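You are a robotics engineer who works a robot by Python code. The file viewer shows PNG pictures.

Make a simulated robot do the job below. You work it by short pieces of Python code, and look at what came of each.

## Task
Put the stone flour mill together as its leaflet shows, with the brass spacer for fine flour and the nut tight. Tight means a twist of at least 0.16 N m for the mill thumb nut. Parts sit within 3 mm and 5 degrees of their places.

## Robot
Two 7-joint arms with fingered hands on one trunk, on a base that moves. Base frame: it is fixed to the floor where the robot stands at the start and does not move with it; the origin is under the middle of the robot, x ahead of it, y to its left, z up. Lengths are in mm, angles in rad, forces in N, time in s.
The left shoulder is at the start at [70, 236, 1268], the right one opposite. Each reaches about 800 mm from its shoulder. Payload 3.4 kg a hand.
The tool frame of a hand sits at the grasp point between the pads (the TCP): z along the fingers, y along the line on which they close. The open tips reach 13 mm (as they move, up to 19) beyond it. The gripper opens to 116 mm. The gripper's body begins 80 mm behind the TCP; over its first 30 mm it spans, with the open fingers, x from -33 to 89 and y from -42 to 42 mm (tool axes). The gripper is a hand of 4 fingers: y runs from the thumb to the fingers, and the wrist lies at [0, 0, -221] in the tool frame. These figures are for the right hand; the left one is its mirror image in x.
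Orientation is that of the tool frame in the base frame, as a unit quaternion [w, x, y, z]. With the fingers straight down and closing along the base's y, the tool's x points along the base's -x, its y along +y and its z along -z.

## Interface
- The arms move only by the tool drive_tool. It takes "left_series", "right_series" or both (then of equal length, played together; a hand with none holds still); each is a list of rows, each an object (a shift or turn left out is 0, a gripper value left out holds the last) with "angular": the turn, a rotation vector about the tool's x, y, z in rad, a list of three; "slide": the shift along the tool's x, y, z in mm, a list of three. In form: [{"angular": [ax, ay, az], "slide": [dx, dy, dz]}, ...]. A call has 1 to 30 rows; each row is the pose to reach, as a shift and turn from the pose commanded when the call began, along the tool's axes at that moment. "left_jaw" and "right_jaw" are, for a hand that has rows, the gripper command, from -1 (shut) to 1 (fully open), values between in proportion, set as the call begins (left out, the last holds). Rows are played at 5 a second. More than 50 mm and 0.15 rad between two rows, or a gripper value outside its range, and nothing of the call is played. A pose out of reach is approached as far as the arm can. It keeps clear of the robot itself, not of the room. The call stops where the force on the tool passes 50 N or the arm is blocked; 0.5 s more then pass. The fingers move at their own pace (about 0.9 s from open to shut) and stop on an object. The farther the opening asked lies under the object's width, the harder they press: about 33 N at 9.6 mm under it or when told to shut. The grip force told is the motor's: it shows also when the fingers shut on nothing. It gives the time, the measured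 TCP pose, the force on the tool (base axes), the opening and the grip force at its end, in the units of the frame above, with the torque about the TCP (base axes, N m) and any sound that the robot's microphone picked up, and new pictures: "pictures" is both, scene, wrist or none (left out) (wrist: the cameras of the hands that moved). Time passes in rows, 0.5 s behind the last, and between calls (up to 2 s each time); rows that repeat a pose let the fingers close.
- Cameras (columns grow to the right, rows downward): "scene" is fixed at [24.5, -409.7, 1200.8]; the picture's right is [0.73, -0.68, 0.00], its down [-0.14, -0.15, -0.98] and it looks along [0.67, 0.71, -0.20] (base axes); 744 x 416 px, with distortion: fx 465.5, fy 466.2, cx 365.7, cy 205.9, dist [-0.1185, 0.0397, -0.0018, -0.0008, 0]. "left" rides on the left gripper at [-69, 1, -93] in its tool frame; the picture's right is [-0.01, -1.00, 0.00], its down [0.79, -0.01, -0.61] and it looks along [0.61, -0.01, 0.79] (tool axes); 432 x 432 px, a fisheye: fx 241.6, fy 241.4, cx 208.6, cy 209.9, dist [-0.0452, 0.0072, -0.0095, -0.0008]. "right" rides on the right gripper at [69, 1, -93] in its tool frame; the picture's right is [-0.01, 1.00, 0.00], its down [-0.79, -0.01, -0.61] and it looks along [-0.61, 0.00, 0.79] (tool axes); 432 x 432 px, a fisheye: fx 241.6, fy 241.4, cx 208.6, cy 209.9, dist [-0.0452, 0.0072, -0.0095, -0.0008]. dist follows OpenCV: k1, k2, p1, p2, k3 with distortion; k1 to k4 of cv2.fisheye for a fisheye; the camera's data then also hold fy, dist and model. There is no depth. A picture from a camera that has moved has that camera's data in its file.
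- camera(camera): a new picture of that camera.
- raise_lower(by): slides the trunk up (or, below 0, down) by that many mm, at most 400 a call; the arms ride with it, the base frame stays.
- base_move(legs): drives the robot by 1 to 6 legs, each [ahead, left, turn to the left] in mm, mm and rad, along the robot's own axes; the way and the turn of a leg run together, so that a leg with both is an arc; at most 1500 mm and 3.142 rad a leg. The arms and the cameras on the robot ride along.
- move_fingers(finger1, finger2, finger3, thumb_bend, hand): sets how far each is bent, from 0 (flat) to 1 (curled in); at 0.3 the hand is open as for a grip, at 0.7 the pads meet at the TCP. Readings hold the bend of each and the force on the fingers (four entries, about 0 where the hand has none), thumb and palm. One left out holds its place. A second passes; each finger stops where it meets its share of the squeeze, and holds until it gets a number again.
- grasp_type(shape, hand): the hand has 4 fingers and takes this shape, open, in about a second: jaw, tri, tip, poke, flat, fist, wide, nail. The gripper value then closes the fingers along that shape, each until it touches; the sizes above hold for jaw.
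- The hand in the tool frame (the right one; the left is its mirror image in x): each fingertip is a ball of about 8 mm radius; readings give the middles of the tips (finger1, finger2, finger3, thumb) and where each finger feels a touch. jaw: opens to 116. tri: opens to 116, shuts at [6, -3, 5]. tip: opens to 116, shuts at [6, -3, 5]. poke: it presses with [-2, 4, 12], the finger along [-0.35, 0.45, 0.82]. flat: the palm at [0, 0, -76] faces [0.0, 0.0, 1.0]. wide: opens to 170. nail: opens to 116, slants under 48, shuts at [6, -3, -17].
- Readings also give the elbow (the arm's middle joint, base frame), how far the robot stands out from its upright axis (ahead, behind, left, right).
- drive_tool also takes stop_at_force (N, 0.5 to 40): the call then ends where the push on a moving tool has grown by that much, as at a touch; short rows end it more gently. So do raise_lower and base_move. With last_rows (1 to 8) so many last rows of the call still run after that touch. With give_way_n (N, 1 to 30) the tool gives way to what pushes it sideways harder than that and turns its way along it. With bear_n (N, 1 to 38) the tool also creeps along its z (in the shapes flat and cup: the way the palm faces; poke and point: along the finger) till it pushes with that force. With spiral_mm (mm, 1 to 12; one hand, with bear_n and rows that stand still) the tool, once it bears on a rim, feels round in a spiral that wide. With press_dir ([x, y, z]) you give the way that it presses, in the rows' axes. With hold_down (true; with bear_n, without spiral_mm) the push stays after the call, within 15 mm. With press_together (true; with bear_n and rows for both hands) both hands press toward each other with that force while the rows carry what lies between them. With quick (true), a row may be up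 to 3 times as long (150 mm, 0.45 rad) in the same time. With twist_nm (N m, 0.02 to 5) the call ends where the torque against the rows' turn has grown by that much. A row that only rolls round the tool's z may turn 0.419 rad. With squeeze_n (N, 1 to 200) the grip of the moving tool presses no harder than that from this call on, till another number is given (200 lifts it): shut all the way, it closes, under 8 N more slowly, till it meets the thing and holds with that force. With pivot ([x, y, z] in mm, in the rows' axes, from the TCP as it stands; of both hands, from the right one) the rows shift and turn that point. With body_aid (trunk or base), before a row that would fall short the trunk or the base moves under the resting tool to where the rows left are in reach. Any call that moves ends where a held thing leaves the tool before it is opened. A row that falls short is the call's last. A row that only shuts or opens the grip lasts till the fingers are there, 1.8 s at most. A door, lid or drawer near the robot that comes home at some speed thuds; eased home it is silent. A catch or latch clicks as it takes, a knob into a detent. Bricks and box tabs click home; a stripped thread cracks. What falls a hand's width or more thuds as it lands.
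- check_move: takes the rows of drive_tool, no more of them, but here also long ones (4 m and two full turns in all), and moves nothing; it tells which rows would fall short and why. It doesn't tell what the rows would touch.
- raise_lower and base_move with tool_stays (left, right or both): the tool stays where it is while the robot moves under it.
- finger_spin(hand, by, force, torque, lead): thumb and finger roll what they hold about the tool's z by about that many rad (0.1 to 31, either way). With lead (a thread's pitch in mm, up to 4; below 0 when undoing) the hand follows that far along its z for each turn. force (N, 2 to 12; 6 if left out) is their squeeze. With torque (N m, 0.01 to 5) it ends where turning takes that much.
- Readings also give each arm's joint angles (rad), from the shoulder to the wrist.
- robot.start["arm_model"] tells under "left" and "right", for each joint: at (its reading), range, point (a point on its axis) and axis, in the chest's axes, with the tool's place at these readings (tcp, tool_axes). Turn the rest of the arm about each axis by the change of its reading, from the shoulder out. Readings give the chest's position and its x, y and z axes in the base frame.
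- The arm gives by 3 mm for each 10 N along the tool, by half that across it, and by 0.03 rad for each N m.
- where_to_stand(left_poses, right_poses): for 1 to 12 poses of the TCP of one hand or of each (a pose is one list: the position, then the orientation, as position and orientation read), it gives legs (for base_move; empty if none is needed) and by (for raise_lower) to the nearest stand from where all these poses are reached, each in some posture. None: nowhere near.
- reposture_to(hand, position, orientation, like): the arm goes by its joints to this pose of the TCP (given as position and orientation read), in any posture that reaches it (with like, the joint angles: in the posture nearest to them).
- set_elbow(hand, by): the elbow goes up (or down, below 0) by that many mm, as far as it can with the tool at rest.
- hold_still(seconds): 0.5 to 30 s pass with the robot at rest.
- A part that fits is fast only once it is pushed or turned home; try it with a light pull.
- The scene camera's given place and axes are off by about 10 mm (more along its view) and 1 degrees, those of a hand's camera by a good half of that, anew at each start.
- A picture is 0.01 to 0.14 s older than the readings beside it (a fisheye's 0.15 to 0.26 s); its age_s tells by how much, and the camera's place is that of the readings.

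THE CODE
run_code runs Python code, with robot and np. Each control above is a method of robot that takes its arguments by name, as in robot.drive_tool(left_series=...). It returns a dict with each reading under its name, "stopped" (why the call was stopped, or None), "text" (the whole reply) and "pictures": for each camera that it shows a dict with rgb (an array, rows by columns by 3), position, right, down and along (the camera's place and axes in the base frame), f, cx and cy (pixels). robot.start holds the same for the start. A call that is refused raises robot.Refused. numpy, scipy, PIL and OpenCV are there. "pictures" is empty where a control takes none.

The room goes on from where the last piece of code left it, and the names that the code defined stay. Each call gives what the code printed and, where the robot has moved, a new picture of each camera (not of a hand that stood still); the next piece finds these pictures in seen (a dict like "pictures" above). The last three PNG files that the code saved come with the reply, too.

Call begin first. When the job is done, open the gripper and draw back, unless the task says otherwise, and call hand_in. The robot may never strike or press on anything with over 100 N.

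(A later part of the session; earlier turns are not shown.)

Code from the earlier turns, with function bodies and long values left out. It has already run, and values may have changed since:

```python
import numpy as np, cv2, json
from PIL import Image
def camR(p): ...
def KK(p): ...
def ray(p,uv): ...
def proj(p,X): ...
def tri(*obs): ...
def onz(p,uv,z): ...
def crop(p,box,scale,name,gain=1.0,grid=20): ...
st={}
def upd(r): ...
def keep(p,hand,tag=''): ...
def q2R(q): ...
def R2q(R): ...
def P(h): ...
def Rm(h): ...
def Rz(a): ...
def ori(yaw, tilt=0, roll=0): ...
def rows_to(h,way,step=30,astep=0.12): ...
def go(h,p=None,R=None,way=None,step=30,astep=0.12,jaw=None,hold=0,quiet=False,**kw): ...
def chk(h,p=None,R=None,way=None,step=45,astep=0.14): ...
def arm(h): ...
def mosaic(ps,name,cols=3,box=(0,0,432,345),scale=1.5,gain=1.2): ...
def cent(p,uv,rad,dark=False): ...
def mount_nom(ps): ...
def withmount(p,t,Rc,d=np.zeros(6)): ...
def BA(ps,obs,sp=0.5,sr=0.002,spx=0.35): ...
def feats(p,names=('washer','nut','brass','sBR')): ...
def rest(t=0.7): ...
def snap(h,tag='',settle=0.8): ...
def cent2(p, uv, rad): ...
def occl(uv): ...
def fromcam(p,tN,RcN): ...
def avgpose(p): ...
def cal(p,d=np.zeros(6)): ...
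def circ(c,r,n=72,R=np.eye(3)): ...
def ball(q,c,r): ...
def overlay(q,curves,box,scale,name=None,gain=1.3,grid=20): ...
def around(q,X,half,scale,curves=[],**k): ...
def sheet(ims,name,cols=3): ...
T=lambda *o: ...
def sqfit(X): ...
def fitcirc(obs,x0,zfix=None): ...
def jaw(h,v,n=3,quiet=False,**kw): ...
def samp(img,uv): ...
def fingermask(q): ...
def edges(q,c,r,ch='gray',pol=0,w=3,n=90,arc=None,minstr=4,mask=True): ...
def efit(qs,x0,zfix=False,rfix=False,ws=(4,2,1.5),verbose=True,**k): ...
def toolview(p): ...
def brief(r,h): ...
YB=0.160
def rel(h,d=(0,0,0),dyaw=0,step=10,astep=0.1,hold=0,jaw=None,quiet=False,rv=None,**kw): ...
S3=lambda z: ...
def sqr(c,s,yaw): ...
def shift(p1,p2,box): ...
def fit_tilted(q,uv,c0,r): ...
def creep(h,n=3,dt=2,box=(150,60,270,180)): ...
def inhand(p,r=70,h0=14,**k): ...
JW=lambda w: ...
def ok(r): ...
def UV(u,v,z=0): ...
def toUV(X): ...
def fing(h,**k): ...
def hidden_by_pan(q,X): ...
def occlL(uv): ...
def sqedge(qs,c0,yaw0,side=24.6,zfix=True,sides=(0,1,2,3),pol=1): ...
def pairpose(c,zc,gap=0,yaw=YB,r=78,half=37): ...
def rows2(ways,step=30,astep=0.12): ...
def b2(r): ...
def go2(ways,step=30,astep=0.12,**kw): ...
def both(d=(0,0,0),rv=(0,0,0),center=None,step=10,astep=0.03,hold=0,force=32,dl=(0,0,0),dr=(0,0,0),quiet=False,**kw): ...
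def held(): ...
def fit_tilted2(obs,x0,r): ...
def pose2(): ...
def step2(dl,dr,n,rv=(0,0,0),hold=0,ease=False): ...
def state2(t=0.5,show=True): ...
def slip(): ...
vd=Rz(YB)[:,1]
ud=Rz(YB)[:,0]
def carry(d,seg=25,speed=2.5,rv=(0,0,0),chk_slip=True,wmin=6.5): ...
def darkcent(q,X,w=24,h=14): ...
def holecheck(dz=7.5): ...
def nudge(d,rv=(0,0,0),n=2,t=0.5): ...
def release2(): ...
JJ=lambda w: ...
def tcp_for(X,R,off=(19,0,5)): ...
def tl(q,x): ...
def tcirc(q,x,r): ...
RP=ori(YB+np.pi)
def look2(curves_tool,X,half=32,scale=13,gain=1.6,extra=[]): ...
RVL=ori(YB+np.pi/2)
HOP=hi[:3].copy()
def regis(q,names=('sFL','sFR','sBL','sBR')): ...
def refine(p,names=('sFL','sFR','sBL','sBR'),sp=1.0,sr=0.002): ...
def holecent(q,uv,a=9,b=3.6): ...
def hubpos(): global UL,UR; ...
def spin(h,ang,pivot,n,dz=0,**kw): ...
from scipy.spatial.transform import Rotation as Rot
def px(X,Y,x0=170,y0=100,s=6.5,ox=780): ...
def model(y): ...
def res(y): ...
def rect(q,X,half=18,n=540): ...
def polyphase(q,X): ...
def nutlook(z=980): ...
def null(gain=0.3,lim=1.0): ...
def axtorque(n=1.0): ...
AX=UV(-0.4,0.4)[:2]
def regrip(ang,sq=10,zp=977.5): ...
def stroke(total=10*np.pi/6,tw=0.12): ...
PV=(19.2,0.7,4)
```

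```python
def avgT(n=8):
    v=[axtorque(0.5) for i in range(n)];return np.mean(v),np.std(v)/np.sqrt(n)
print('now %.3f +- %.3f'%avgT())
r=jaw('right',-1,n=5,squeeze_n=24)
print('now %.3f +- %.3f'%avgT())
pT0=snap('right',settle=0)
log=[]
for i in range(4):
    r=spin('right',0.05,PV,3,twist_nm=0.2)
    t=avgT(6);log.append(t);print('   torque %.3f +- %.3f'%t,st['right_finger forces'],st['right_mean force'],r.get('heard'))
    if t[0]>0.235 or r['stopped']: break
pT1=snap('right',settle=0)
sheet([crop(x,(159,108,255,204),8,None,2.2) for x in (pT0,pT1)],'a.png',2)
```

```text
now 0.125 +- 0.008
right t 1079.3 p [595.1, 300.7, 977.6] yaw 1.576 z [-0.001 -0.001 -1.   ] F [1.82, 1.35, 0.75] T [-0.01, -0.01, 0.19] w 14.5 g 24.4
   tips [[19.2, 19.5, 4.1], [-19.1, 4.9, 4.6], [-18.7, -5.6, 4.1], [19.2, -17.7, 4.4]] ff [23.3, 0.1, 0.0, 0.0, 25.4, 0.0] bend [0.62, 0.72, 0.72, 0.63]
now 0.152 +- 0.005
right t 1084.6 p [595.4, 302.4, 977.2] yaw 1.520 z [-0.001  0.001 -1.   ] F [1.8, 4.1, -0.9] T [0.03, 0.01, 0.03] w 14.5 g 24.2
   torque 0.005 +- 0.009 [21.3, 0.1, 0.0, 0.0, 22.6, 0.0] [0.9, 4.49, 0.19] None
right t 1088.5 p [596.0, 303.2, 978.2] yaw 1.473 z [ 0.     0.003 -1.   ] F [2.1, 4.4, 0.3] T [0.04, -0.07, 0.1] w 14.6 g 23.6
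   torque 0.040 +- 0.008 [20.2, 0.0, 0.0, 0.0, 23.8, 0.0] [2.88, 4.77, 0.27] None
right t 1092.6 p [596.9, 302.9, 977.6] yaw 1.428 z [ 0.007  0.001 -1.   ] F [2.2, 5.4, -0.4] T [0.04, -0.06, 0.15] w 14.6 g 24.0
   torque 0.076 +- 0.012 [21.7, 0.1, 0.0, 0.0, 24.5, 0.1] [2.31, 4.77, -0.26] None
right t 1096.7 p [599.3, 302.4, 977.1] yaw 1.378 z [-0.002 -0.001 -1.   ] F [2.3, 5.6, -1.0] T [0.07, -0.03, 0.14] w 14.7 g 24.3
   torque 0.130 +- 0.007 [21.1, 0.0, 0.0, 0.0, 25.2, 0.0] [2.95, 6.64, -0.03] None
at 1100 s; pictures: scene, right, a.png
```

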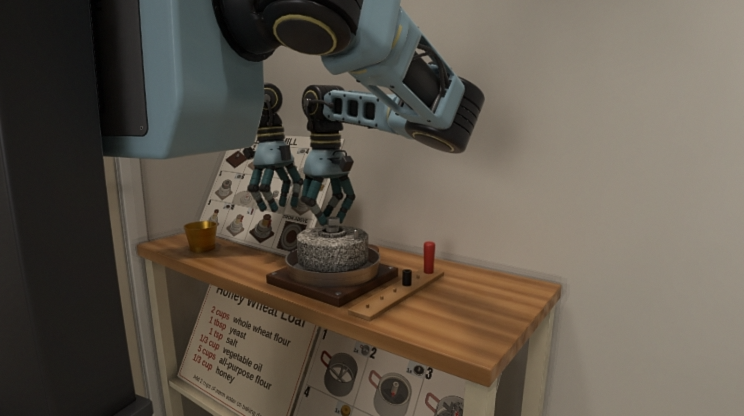

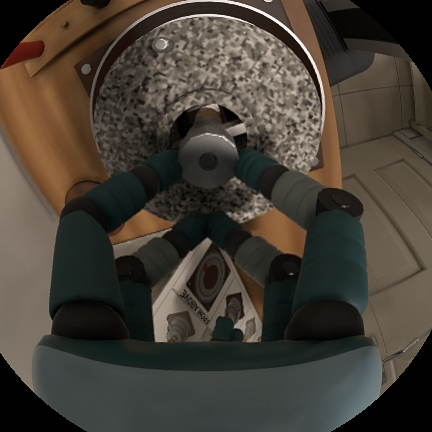

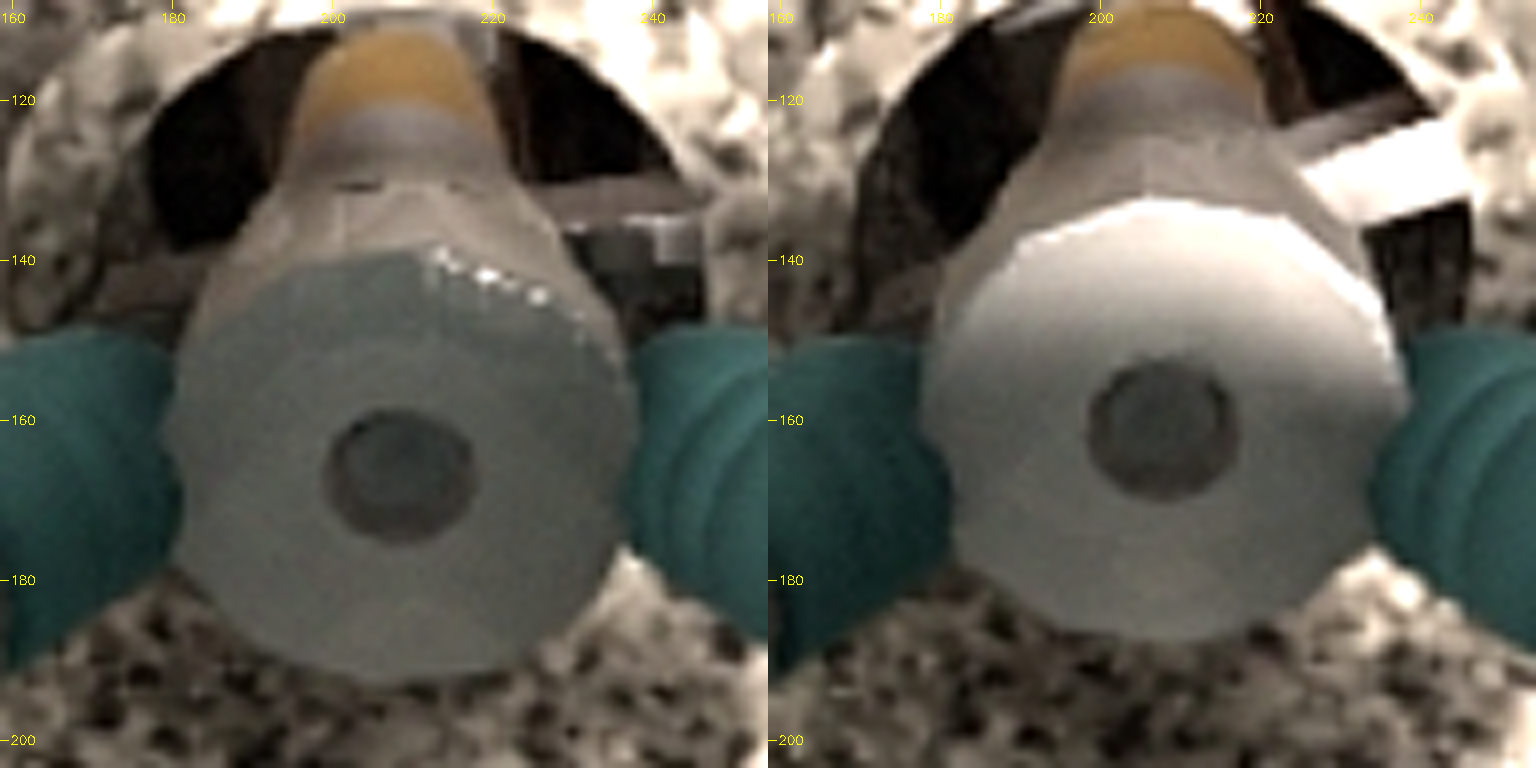

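```python
jaw('right',JJ(38),n=4,quiet=True)
r=spin('right',-3.6,PV,27);rest(0.5)
e=np.r_[AX,977.0]-(P('right')+Rm('right')@np.array((19,0,4.)));print(e)
rel('right',e,step=1,hold=1)
p=snap('right');q=cal(p)
x2=efit([q],list(AX)+[982.5,13.3],zfix=True,ch='gray',ws=(2,1.2,1));print(toUV(x2[:3]),q['R'].T@(x2[:3]-q['tcp']))
x=efit([q],list(AX)+[982.5,4.3],zfix=True,ch='gray',ws=(2,1.2,1));print(toUV(x[:3]),q['R'].T@(x[:3]-q['tcp']))
A=np.clip(rect(q,x2[:3],20,800)*1.6,0,255).astype(np.uint8)
for k in range(24):
    a=k*np.pi/12;cv2.line(A,(int(400+300*np.sin(a)),int(400-300*np.cos(a))),(int(400+330*np.sin(a)),int(400-330*np.cos(a))),(0,255,0) if k%2 else (255,0,0),1)
Image.fromarray(A).save('a.png')
```

```text
right t 1107.8 p [599.0, 262.5, 978.1] yaw -1.314 z [ 0.  0. -1.] F [-0.3, -0.5, 0.3] T [0.03, 0.0, -0.01] w 38.7 g 0.1
[-0.94774918  0.25181031  2.90685797]
right t 1109.5 p [595.9, 263.6, 980.0] yaw -1.317 z [ 0.001  0.002 -1.   ] F [-0.5, 1.1, -1.0] T [-0.02, 0.0, -0.02] w 38.7 g 0.0
[593.36 282.74 982.5   13.03] mad 0.26 [90]
[ -0.    2.  982.5] [19.9266872   0.93283816 -2.06673308]
[593.04 282.65 982.5    4.52] mad 0.12 [90]
[ -0.4   1.9 982.5] [19.92037728  0.5984912  -2.06717016]
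at 1110 s; pictures: scene, right, a.png
```

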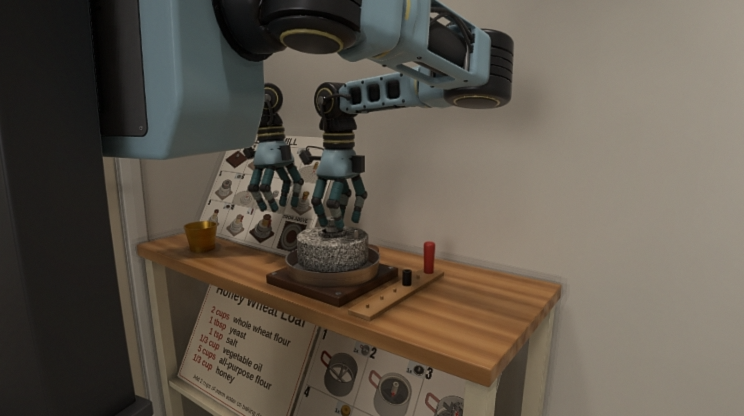

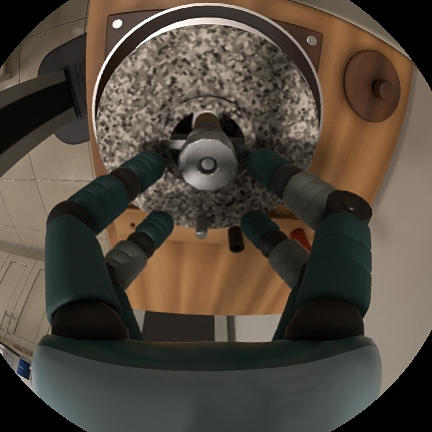

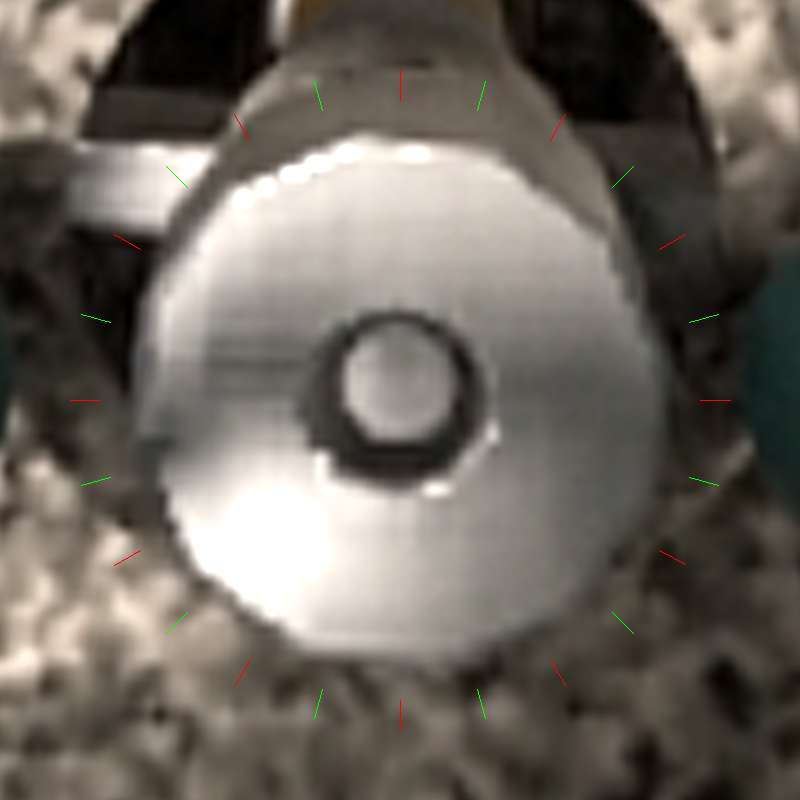

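```python
PV=(18.9,0.5,4)
r=spin('right',0.06,PV,2)
r=jaw('right',-1,n=10,squeeze_n=31)
def Tq():
    f=np.array(st['right_ft_force']);T=np.array(st['right_torque']);rv=Rm('right')@np.array(PV)*1e-3
    return (T-np.cross(rv,f))[2]
print('before %.3f +- %.3f'%avgT(4),st['right_mean force'])
pT0=snap('right',settle=0)
r=spin('right',0.5,PV,25,twist_nm=0.2)
print('at stop %.3f'%Tq(),r.get('heard'),st['right_finger forces'],st['right_fingertips'],st['right_touch'])
print([round(axtorque(0.5),3) for i in range(4)],st['right_mean force'])
pT1=snap('right',settle=0)
sheet([crop(x,(159,108,255,204),8,None,1.7) for x in (pT0,pT1)],'a.png',2)
```

```text
right t 1111.1 p [595.6, 262.5, 980.7] yaw -1.371 z [-0.003 -0.    -1.   ] F [0.4, 0.4, 0.0] T [-0.02, 0.03, 0.05] w 38.7 g 0.0
right t 1113.9 p [595.6, 262.4, 980.4] yaw -1.371 z [-0.001 -0.002 -1.   ] F [-0.27, -0.13, 0.06] T [-0.01, -0.03, -0.05] w 15.6 g 30.7
   tips [[19.1, 20.5, 4.4], [-18.9, 5.1, 2.7], [-19.2, -4.1, 3.2], [18.1, -16.9, 3.5]] ff [27.5, 0.0, 0.1, 0.0, 28.6, 0.0] bend [0.62, 0.71, 0.72, 0.63]
before -0.061 +- 0.007 [-1.51, 0.11, 0.55]
right t 1118.2 p [592.5, 262.8, 981.0] yaw -1.479 z [ 0.002 -0.007 -1.   ] F [-0.3, 0.3, 0.2] T [-0.03, -0.02, 0.2] w 15.5 g 31.2
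   >> stopped in row 7 (right hand): the torque grew by the amount asked; the commanded pose is now the measured one
at stop 0.195 None [28.2, 0.0, 0.1, 0.0, 29.2, 0.0] [[19.1, 20.5, 4.4], [-18.9, 5.1, 2.7], [-19.2, -4.1, 3.2], [18.1, -16.9, 3.5]] [[18.7, 14.9, 4.4], None, None, [17.9, -12.8, 4.3]]
[np.float64(0.168), np.float64(0.188), np.float64(0.168), np.float64(0.179)] [-0.61, 0.16, -0.19]
at 1120 s; pictures: scene, right, a.png
```

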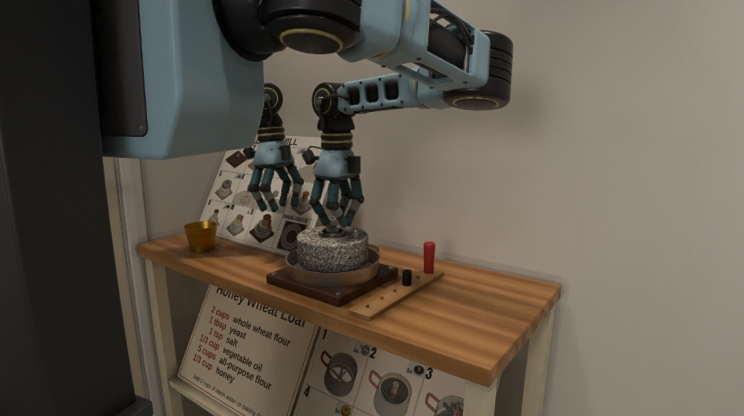

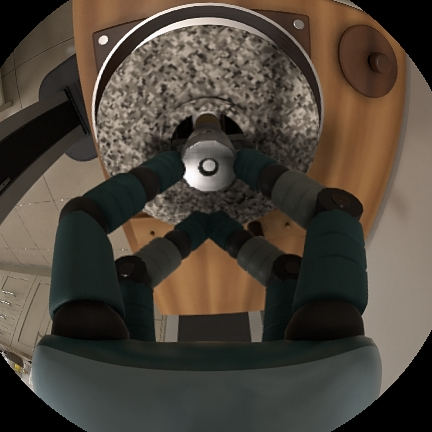

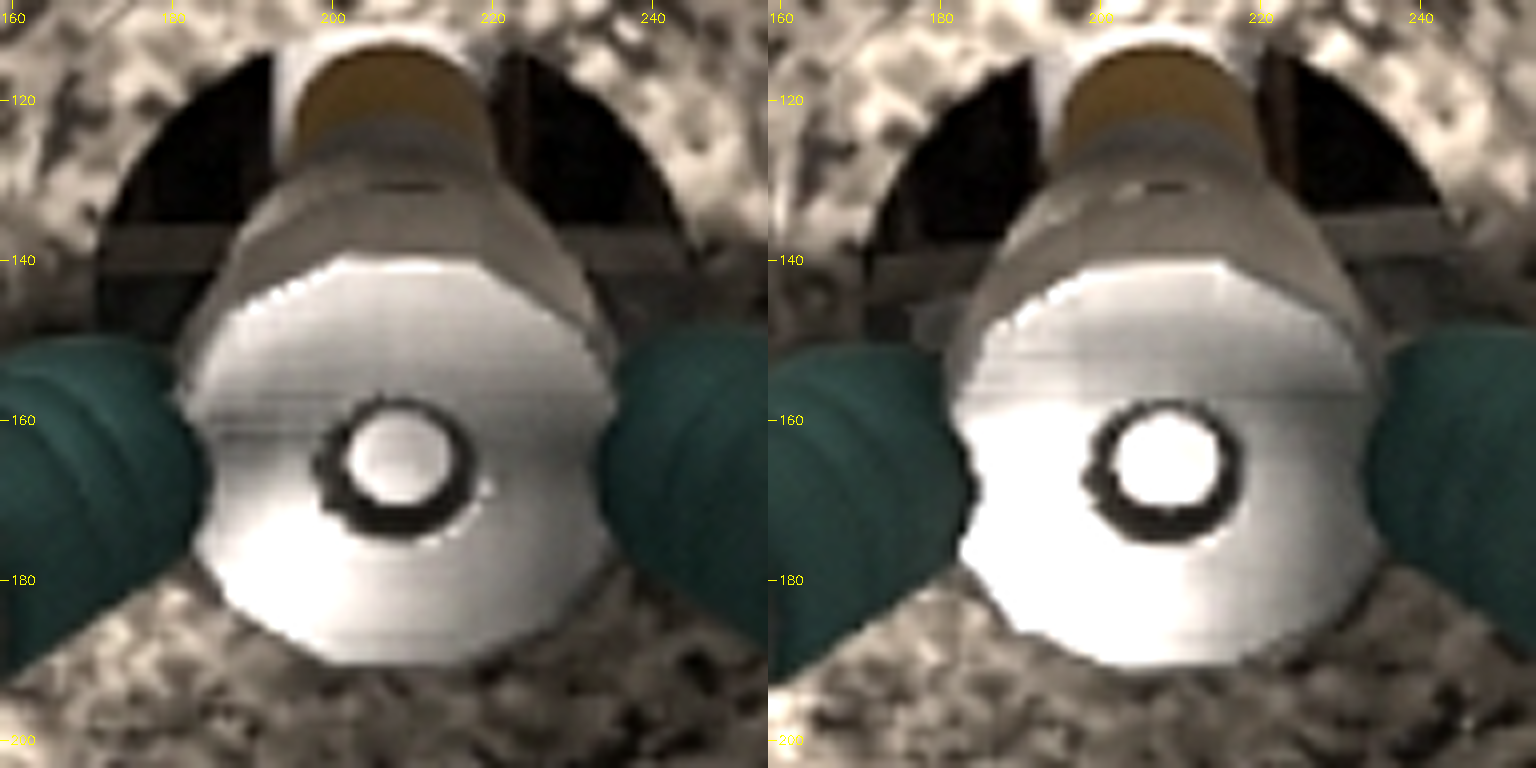

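```python
for i in range(3):
    r=spin('right',0.04,PV,3,twist_nm=0.12)
    t0=Tq();ts=[axtorque(0.5) for i in range(3)]
    print('at end %.3f'%t0,np.round(ts,3),r.get('heard'),st['right_finger forces'],st['right_mean force'])
    if np.mean([t0]+ts)>0.235 or r['stopped']: break
pT2=snap('right',settle=0)
sheet([crop(x,(159,108,255,204),8,None,1.3) for x in (pT1,pT2)],'a.png',2)
```

```text
right t 1121.5 p [593.2, 262.6, 980.5] yaw -1.516 z [ 0.002 -0.007 -1.   ] F [-1.7, 1.8, -0.1] T [-0.06, -0.03, 0.3] w 15.7 g 30.8
at end 0.269 [0.24  0.213 0.216] None [28.9, 0.0, 0.0, 0.0, 30.2, 0.0] [-1.3, 0.18, 0.13]
right t 1124.2 p [591.7, 263.9, 980.1] yaw -1.559 z [ 0.    -0.008 -1.   ] F [1.5, 0.9, 1.0] T [0.0, -0.06, 0.2] w 15.5 g 30.9
at end 0.228 [0.249 0.259 0.25 ] None [31.2, 0.0, 0.1, 0.1, 28.7, 0.1] [2.11, 0.6, 0.16]
at 1126 s; pictures: scene, right, a.png
```

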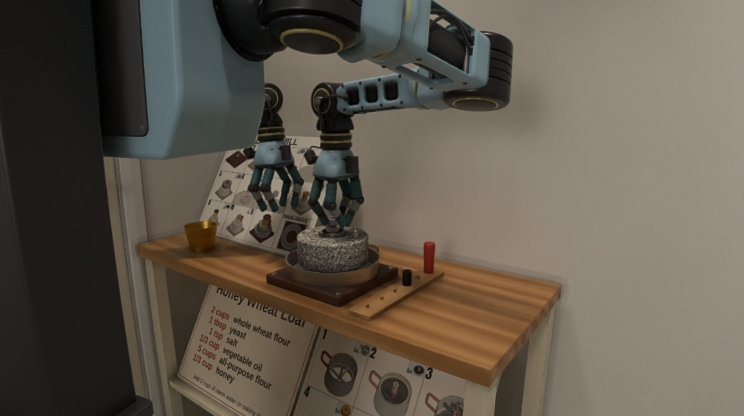

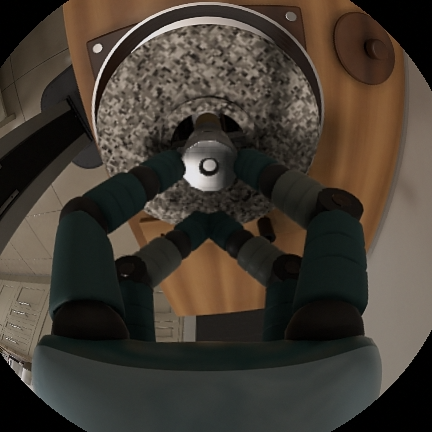

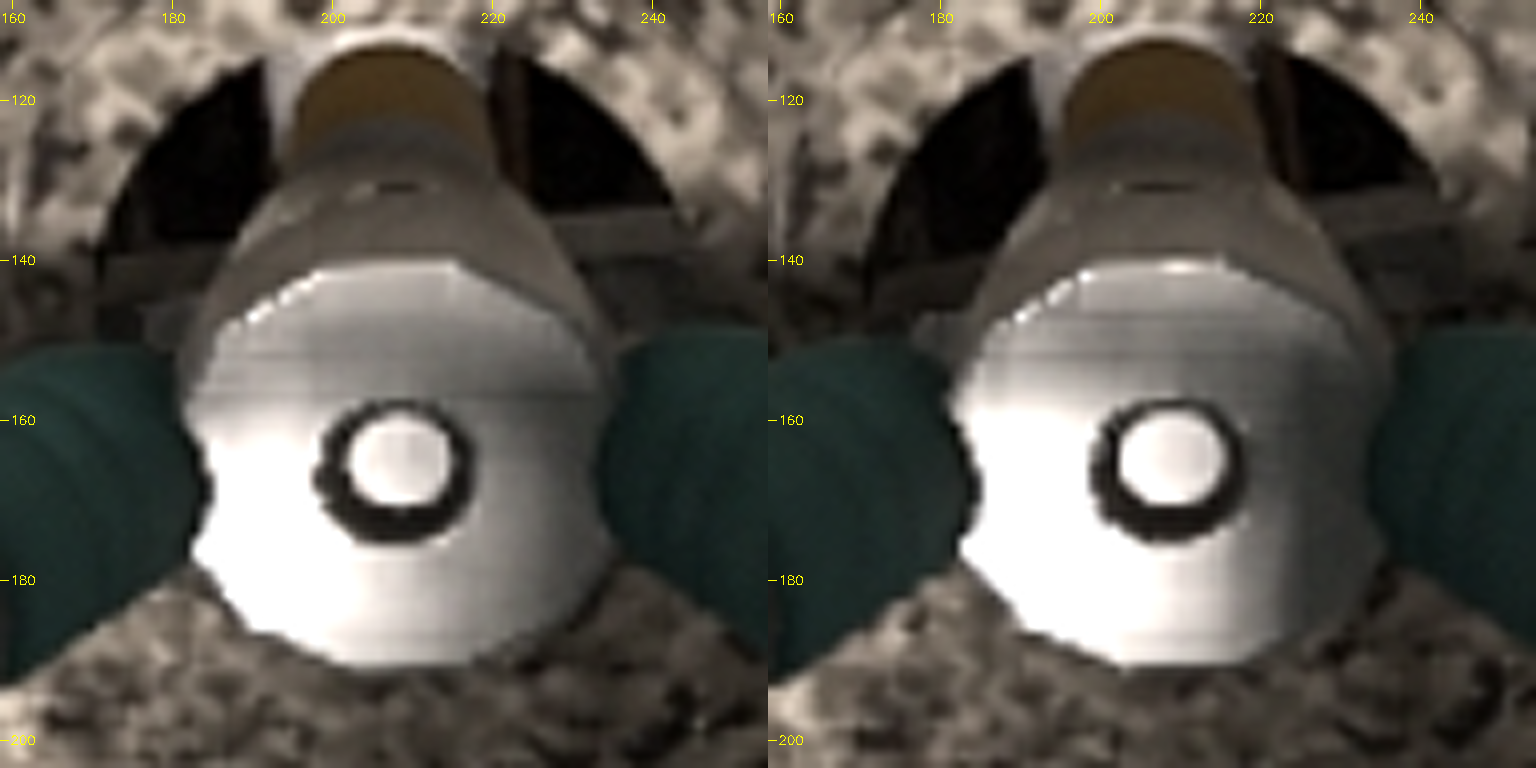

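```python
jaw('right',JJ(40),n=4,squeeze_n=200)
r=rel('right',[0,0,45],step=6,stop_at_force=4)
r=go('right',UV(-20,-50,1025),RP,jaw=1,step=15)
ql,qr=pose2()
cv=[circ(S3(956.5),12),circ(S3(964.5),12),circ(S3(970.5),13.4),circ(S3(982.5),13.4),circ(UV(0.5,-57,965),3.5),circ(UV(0.5,-57,946),4)]
sheet([around(ql,S3(965),30,13,cv,gain=1.6,grid=10),around(qr,UV(0,-28,965),78,5,cv,gain=1.3,grid=20)],'a.png',2)
pe=efit([qr],list(UV(0.5,-57)[:2])+[965,3.3],zfix=True,ch='gray',ws=(3,1.5,1));print(toUV(pe[:3]))
```

```text
right t 1127.5 p [591.4, 263.6, 979.8] yaw -1.565 z [ 0.001 -0.007 -1.   ] F [0.51, 0.31, 0.04] T [-0.02, 0.0, 0.02] w 40.4 g 0.1
   tips [[19.5, 29.0, 4.8], [-18.1, 28.3, 4.9], [-19.0, -27.5, 4.8], [18.0, -27.4, 4.8]] ff [0.0, 0.0, 0.0, 0.0, 0.1, 0.0] bend [0.56, 0.56, 0.56, 0.56]
right t 1129.8 p [593.3, 262.6, 1026.6] yaw -1.565 z [ 0.001 -0.007 -1.   ] F [-0.7, 0.0, 0.3] T [0.02, 0.01, -0.02] w 40.4 g 0.1
right t 1132.8 p [580.4, 227.6, 1024.2] yaw -2.981 z [ 0.002 -0.002 -1.   ] F [0.3, 0.3, -0.5] T [0.01, 0.0, 0.0] w 116.0 g 0.1
[603.47 225.08 965.     4.23] mad 0.20 [90]
[  0.8 -56.6 965. ]
at 1133 s; pictures: scene, right, a.png
```

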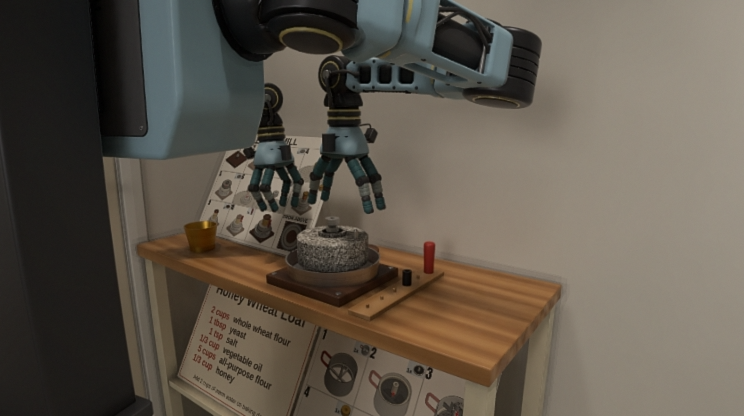

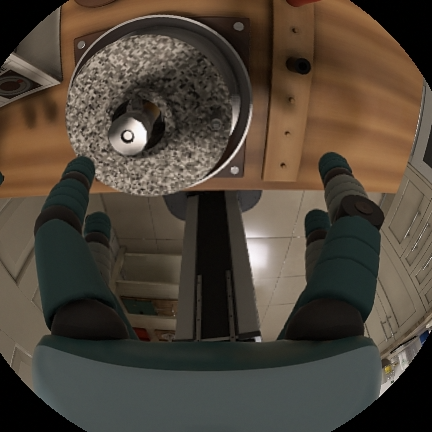

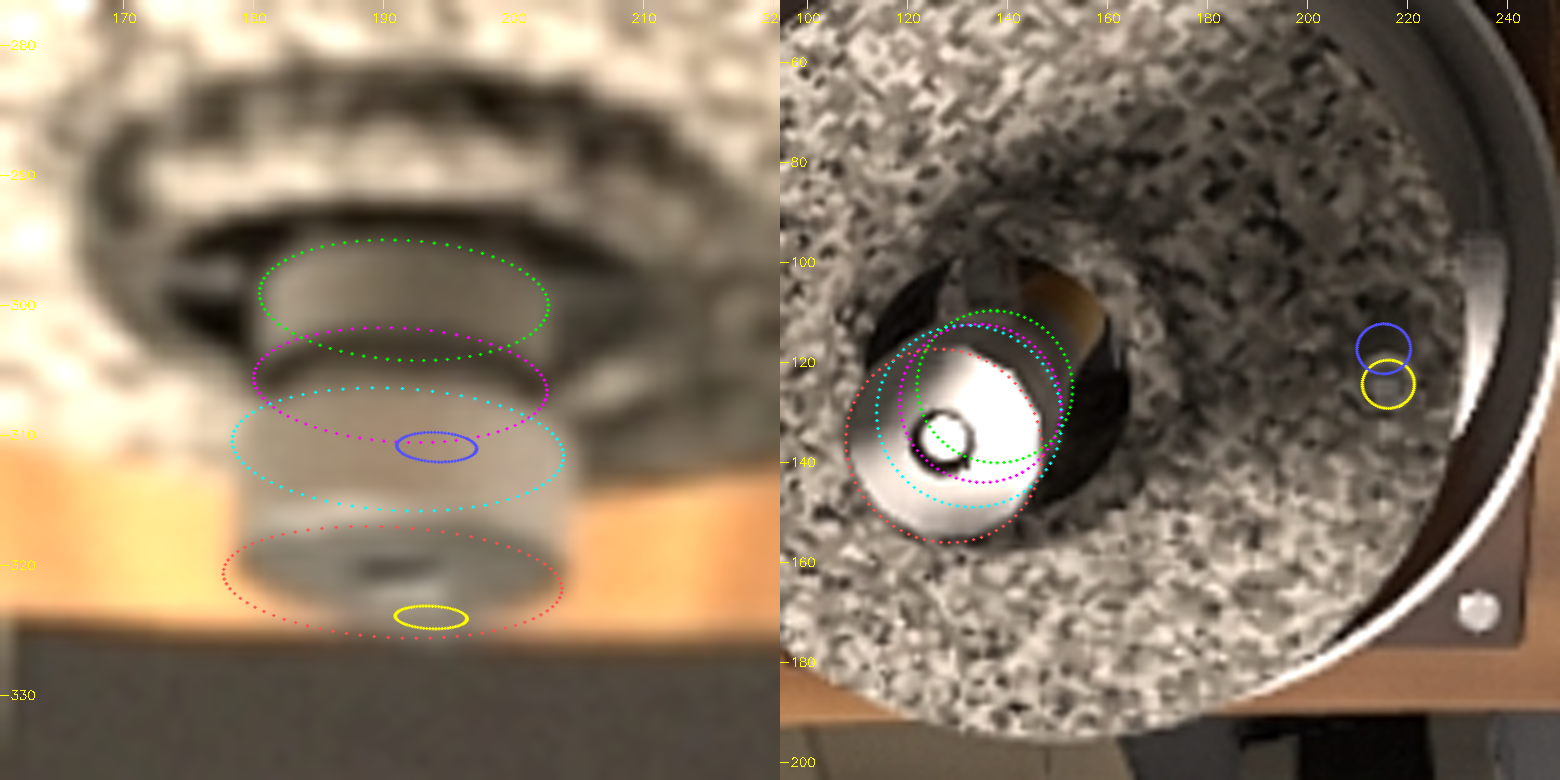

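```python
r=go('right',way=[(UV(-20,-150,1030),ori(YB+3*np.pi/4)),(UV(0,-185,1000),ori(YB+np.pi/2,0.15))],step=20)
r=go('left',way=[(UV(-20,230,1010),RVL),(np.r_[HOP[:2],960],RVL)],jaw=JJ(100),step=20)
p=snap('left');q=cal(p)
print(HOP)
h=efit([q],list(HOP[:2])+[912.2,40],zfix=True,ch='gray',ws=(4,2,1.2));print(toUV(h[:3]))
cv=[circ(np.r_[HOP[:2],912.2],40),circ(np.r_[HOP[:2],912.2],37.5),circ(np.r_[HOP[:2],849.7],29.3),circ(h[:3],h[3])]
Image.fromarray(around(q,np.r_[HOP[:2],900],90,5,cv,gain=1.4)).save('a.png')
```

```text
right t 1137.5 p [622.7, 99.4, 1000.3] yaw 1.730 z [-0.026  0.148 -0.989] F [0.2, 0.2, 0.8] T [0.01, 0.02, -0.02] w 116.0 g 0.0
left t 1140.6 p [493.8, 669.3, 958.6] yaw 1.731 z [ 0.002 -0.004 -1.   ] F [-0.2, -0.5, -0.3] T [-0.05, 0.01, -0.03] w 100.3 g 0.1
[495.0480589  669.21351225 912.2       ]
[495.62 670.41 912.2   38.85] mad 0.33 [90]
[-34.8 400.3 912.2]
at 1141 s; pictures: scene, right, left, a.png
```

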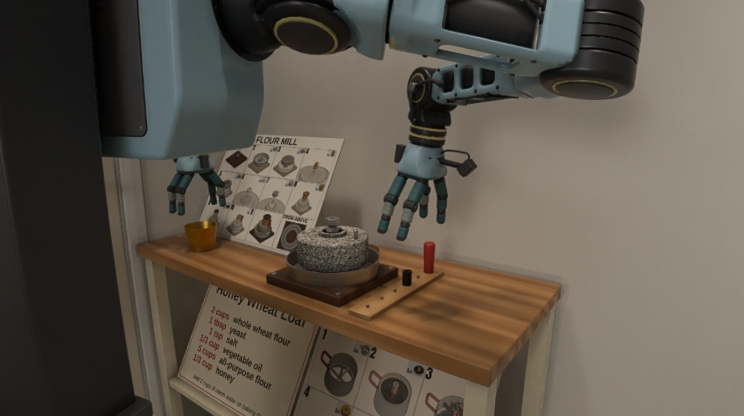

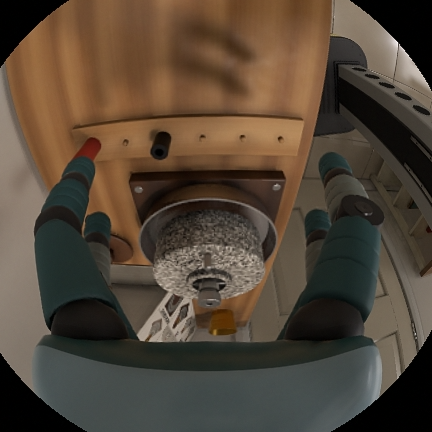

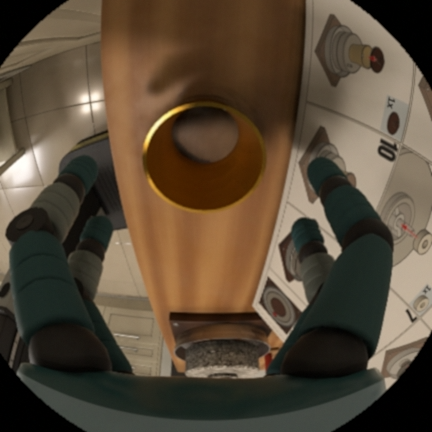

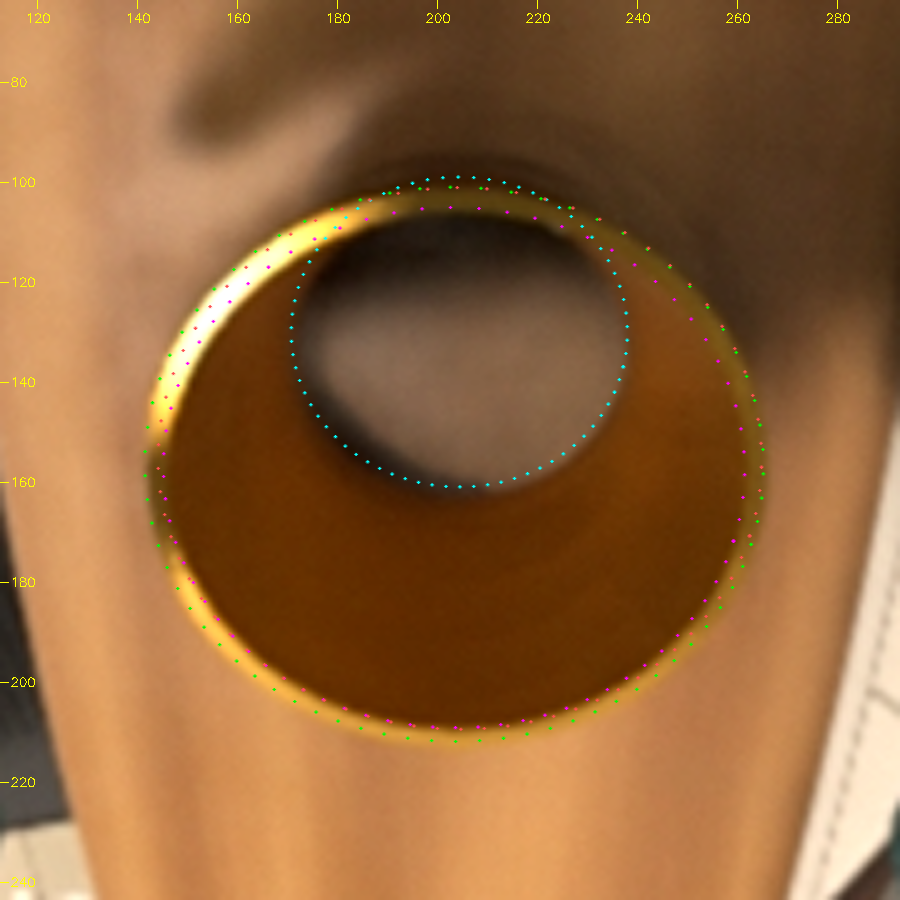

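```python
HOP2=HOP[:2]+0.3*ud[:2]
r=go('left',np.r_[HOP2,925],RVL,jaw=JJ(96),step=10)
r=go('left',np.r_[HOP2,903],RVL,step=3,stop_at_force=3)
r=jaw('left',-1,n=8,squeeze_n=12)
print(st['left_touch'],st['left_mean force'])
p1=snap('left',settle=0.5)
r=rel('left',[0,0,15],step=3)
p=snap('left');q=cal(p)
print(st['left_finger forces'],st['left_mean force'])
sheet([crop(x,(100,90,310,300),3.7,None,1.4) for x in (p1,p)],'a.png',2)
```

```text
left t 1142.7 p [494.9, 670.7, 925.2] yaw 1.732 z [-0.001 -0.002 -1.   ] F [0.0, 0.3, -0.1] T [0.01, -0.01, -0.06] w 95.2 g 0.0
left t 1145.0 p [496.0, 669.0, 903.8] yaw 1.731 z [ 0.002 -0.001 -1.   ] F [-0.2, 0.0, 0.0] T [0.0, -0.01, -0.02] w 95.2 g 0.1
left t 1147.7 p [496.1, 669.1, 903.5] yaw 1.732 z [ 0.002 -0.001 -1.   ] F [0.02, 0.06, -0.04] T [0.0, 0.02, -0.02] w 60.7 g 11.4
   tips [[-18.6, 41.6, 5.6], [19.7, 40.8, 4.6], [18.9, -37.7, 5.6], [-18.5, -36.8, 3.6]] ff [11.0, 11.2, 10.1, 0.0, 11.6, 0.1] bend [0.47, 0.47, 0.5, 0.5]
[[-15.0, 37.1, 2.4], [17.0, 37.1, 1.4], [15.9, -32.7, 2.6], [-16.1, -33.1, 3.6]] [0.02, 0.06, -0.04]
left t 1149.6 p [495.2, 670.0, 918.4] yaw 1.732 z [ 0.002 -0.004 -1.   ] F [0.2, -0.3, -1.1] T [0.01, -0.02, 0.0] w 60.7 g 11.6
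[11.0, 11.2, 10.1, 0.1, 11.9, 0.1] [-0.25, -0.09, -0.71]
at 1150 s; pictures: scene, left, a.png
```

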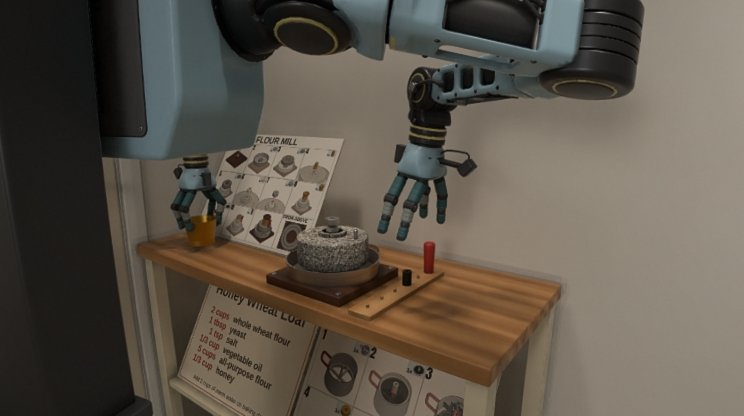

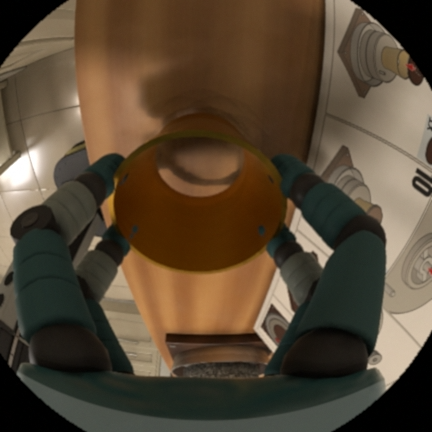

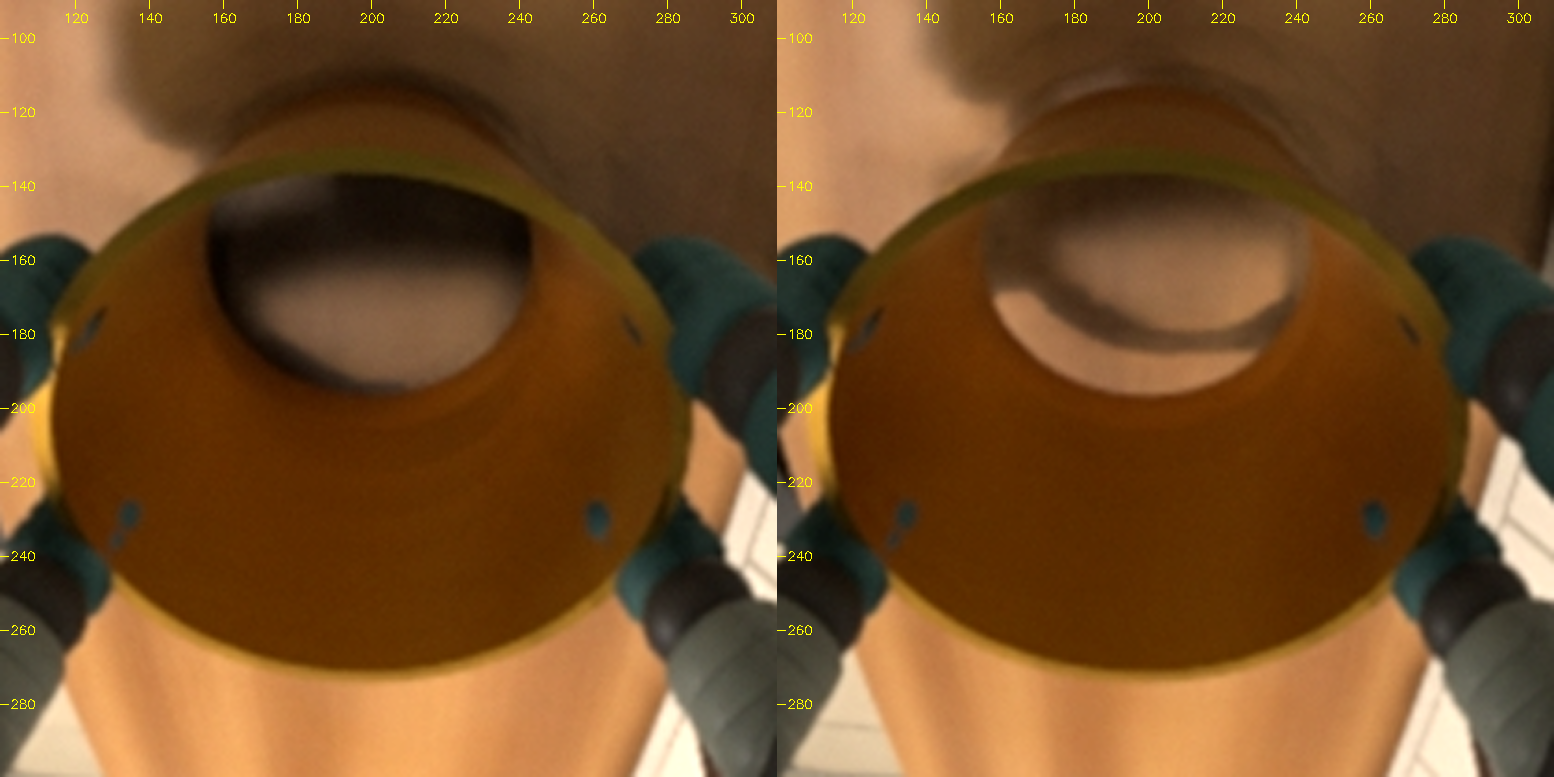

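```python
ht=efit([q],list(tl(q,(0,2,-8.7)))+[37.5],zfix=True,ch='gray',ws=(4,2,1.2))
hb=efit([q],list(tl(q,(0,2,53.8)))+[29.3],zfix=True,ch='blue',ws=(4,2,1.2))
HT=q['R'].T@(ht[:3]-q['tcp']);HB=q['R'].T@(hb[:3]-q['tcp']);print(HT,HB)
A=overlay(q,[circ(ht[:3],ht[3]),circ(hb[:3],hb[3])],(100,90,310,300),3.7,gain=1.4)
tg=tcp_for(S3(1000),RVL,HB)
way=[(np.r_[P('left')[:2]-10*ud[:2],tg[2]],RVL),(UV(-35,150,tg[2]),RVL),(tg,RVL)]
print(chk('left',way=way+[(tg-[0,0,55],RVL)])['text'][:100])
r=go('left',way=way[:1],step=15)
r=go('left',way=way[1:],step=20)
ql,qr=pose2()
cv=[tcirc(ql,HB,29.3),tcirc(ql,HB,32),circ(S3(955),27),circ(S3(981.5),13.4)]
sheet([around(ql,S3(985),78,5,cv,gain=1.6),around(qr,S3(985),65,6,cv,gain=1.3)],'a.png',2);Image.fromarray(A).save('b.png')
print(toUV(tl(ql,HB)))
```

```text
[494.96 669.59 927.38  37.94] mad 0.19 [63]
[494.31 669.63 864.88  30.87] mad 0.33 [76]
[ 0.50394874  0.96661098 -8.69825973] [ 0.17539604  1.61800567 53.80060986]
every row is in reach
left fingertips at the last pose, as now bent (base frame): [[552.0, 293.0, 991.0], [558.0, 255.0, 991.0], [636.0, 268.0, 991.0], [629.0, 305.0, 992.0]]
every row is in reach
left fingertips at the last pose, as now bent (base frame): [[552.0, 293.0, 99
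left t 1152.9 p [484.5, 667.0, 1054.0] yaw 1.735 z [-0.005  0.004 -1.   ] F [0.2, 0.0, -0.9] T [0.0, 0.01, 0.0] w 60.7 g 12.4
left t 1157.7 p [595.4, 279.2, 1052.7] yaw 1.724 z [ 0.003  0.003 -1.   ] F [1.1, 0.1, -1.9] T [-0.01, -0.01, 0.0] w 60.8 g 12.3
[ -0.4  -2.  999. ]
at 1158 s; pictures: scene, left, a.png, b.png
```

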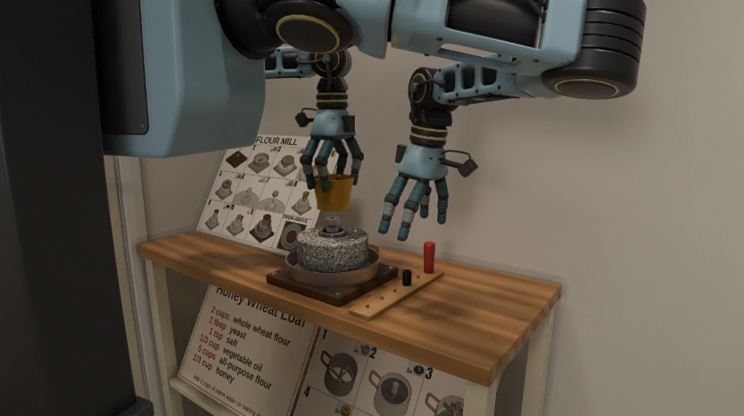

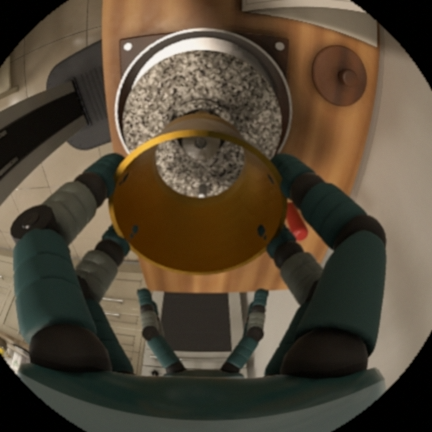

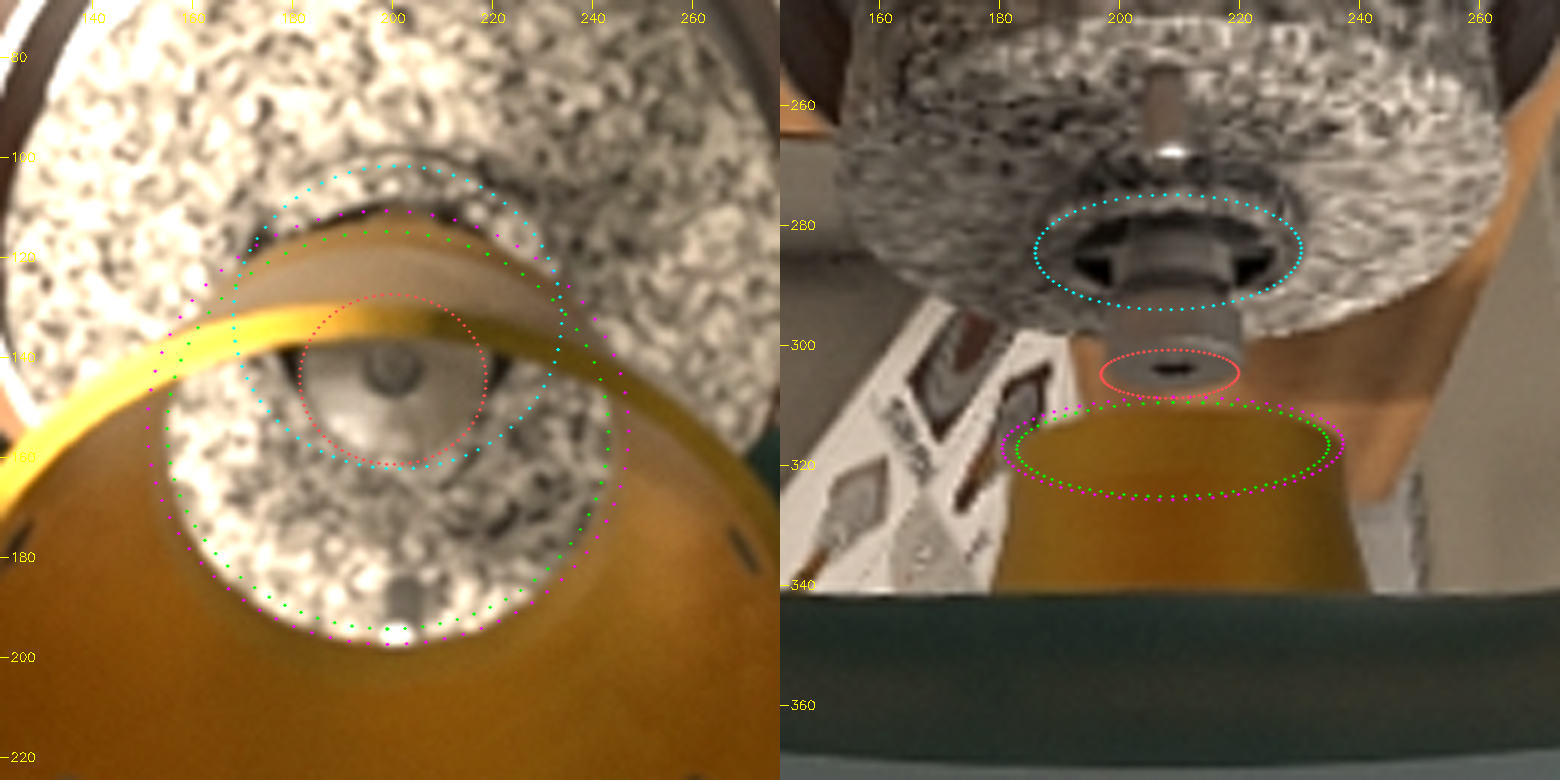

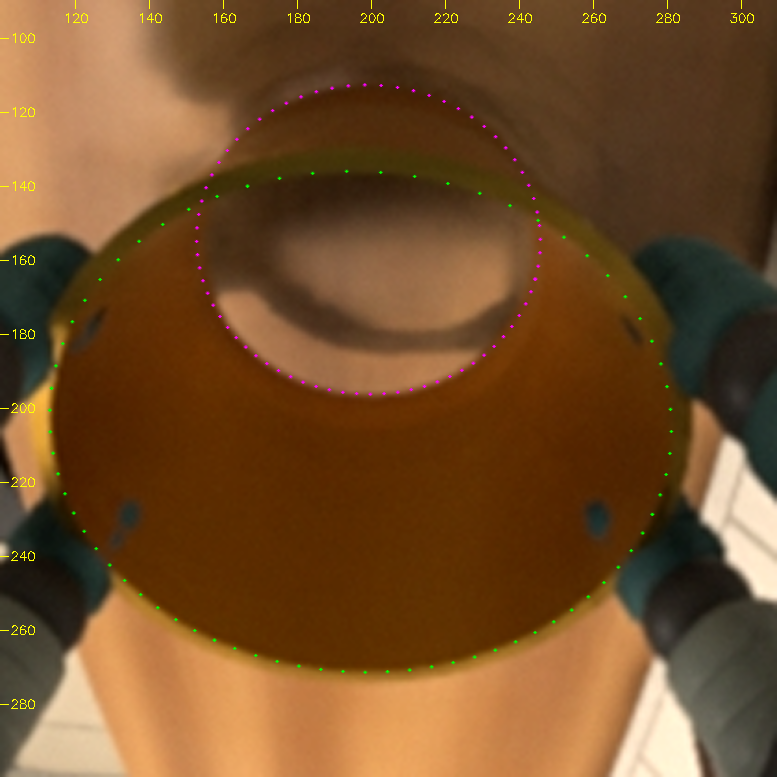

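```python
HB=np.array([0.4,1.6,51.5])
r=rel('left',0.9*ud+2.2*vd+[0,0,-2],step=2)
r=rel('left',[0,0,-38],step=4,stop_at_force=3)
ql,qr=pose2()
cv=[tcirc(ql,HB,28.7),tcirc(ql,HB,30.7),circ(S3(955),27),circ(S3(946),27.5)]
sheet([around(ql,S3(960),65,6,cv,gain=1.6),around(qr,S3(955),39,10,cv,gain=1.5)],'a.png',2)
print(toUV(tl(ql,HB)))
```

```text
left t 1160.3 p [595.5, 283.7, 1051.2] yaw 1.724 z [ 0.001  0.002 -1.   ] F [-0.6, -0.5, -0.5] T [-0.01, -0.01, -0.01] w 60.8 g 12.3
left t 1162.9 p [594.9, 284.0, 1011.8] yaw 1.724 z [ 0.003  0.003 -1.   ] F [0.0, 0.2, -1.8] T [0.0, 0.03, -0.01] w 60.8 g 12.1
[  0.7   2.4 961.2]
at 1164 s; pictures: scene, left, a.png
```

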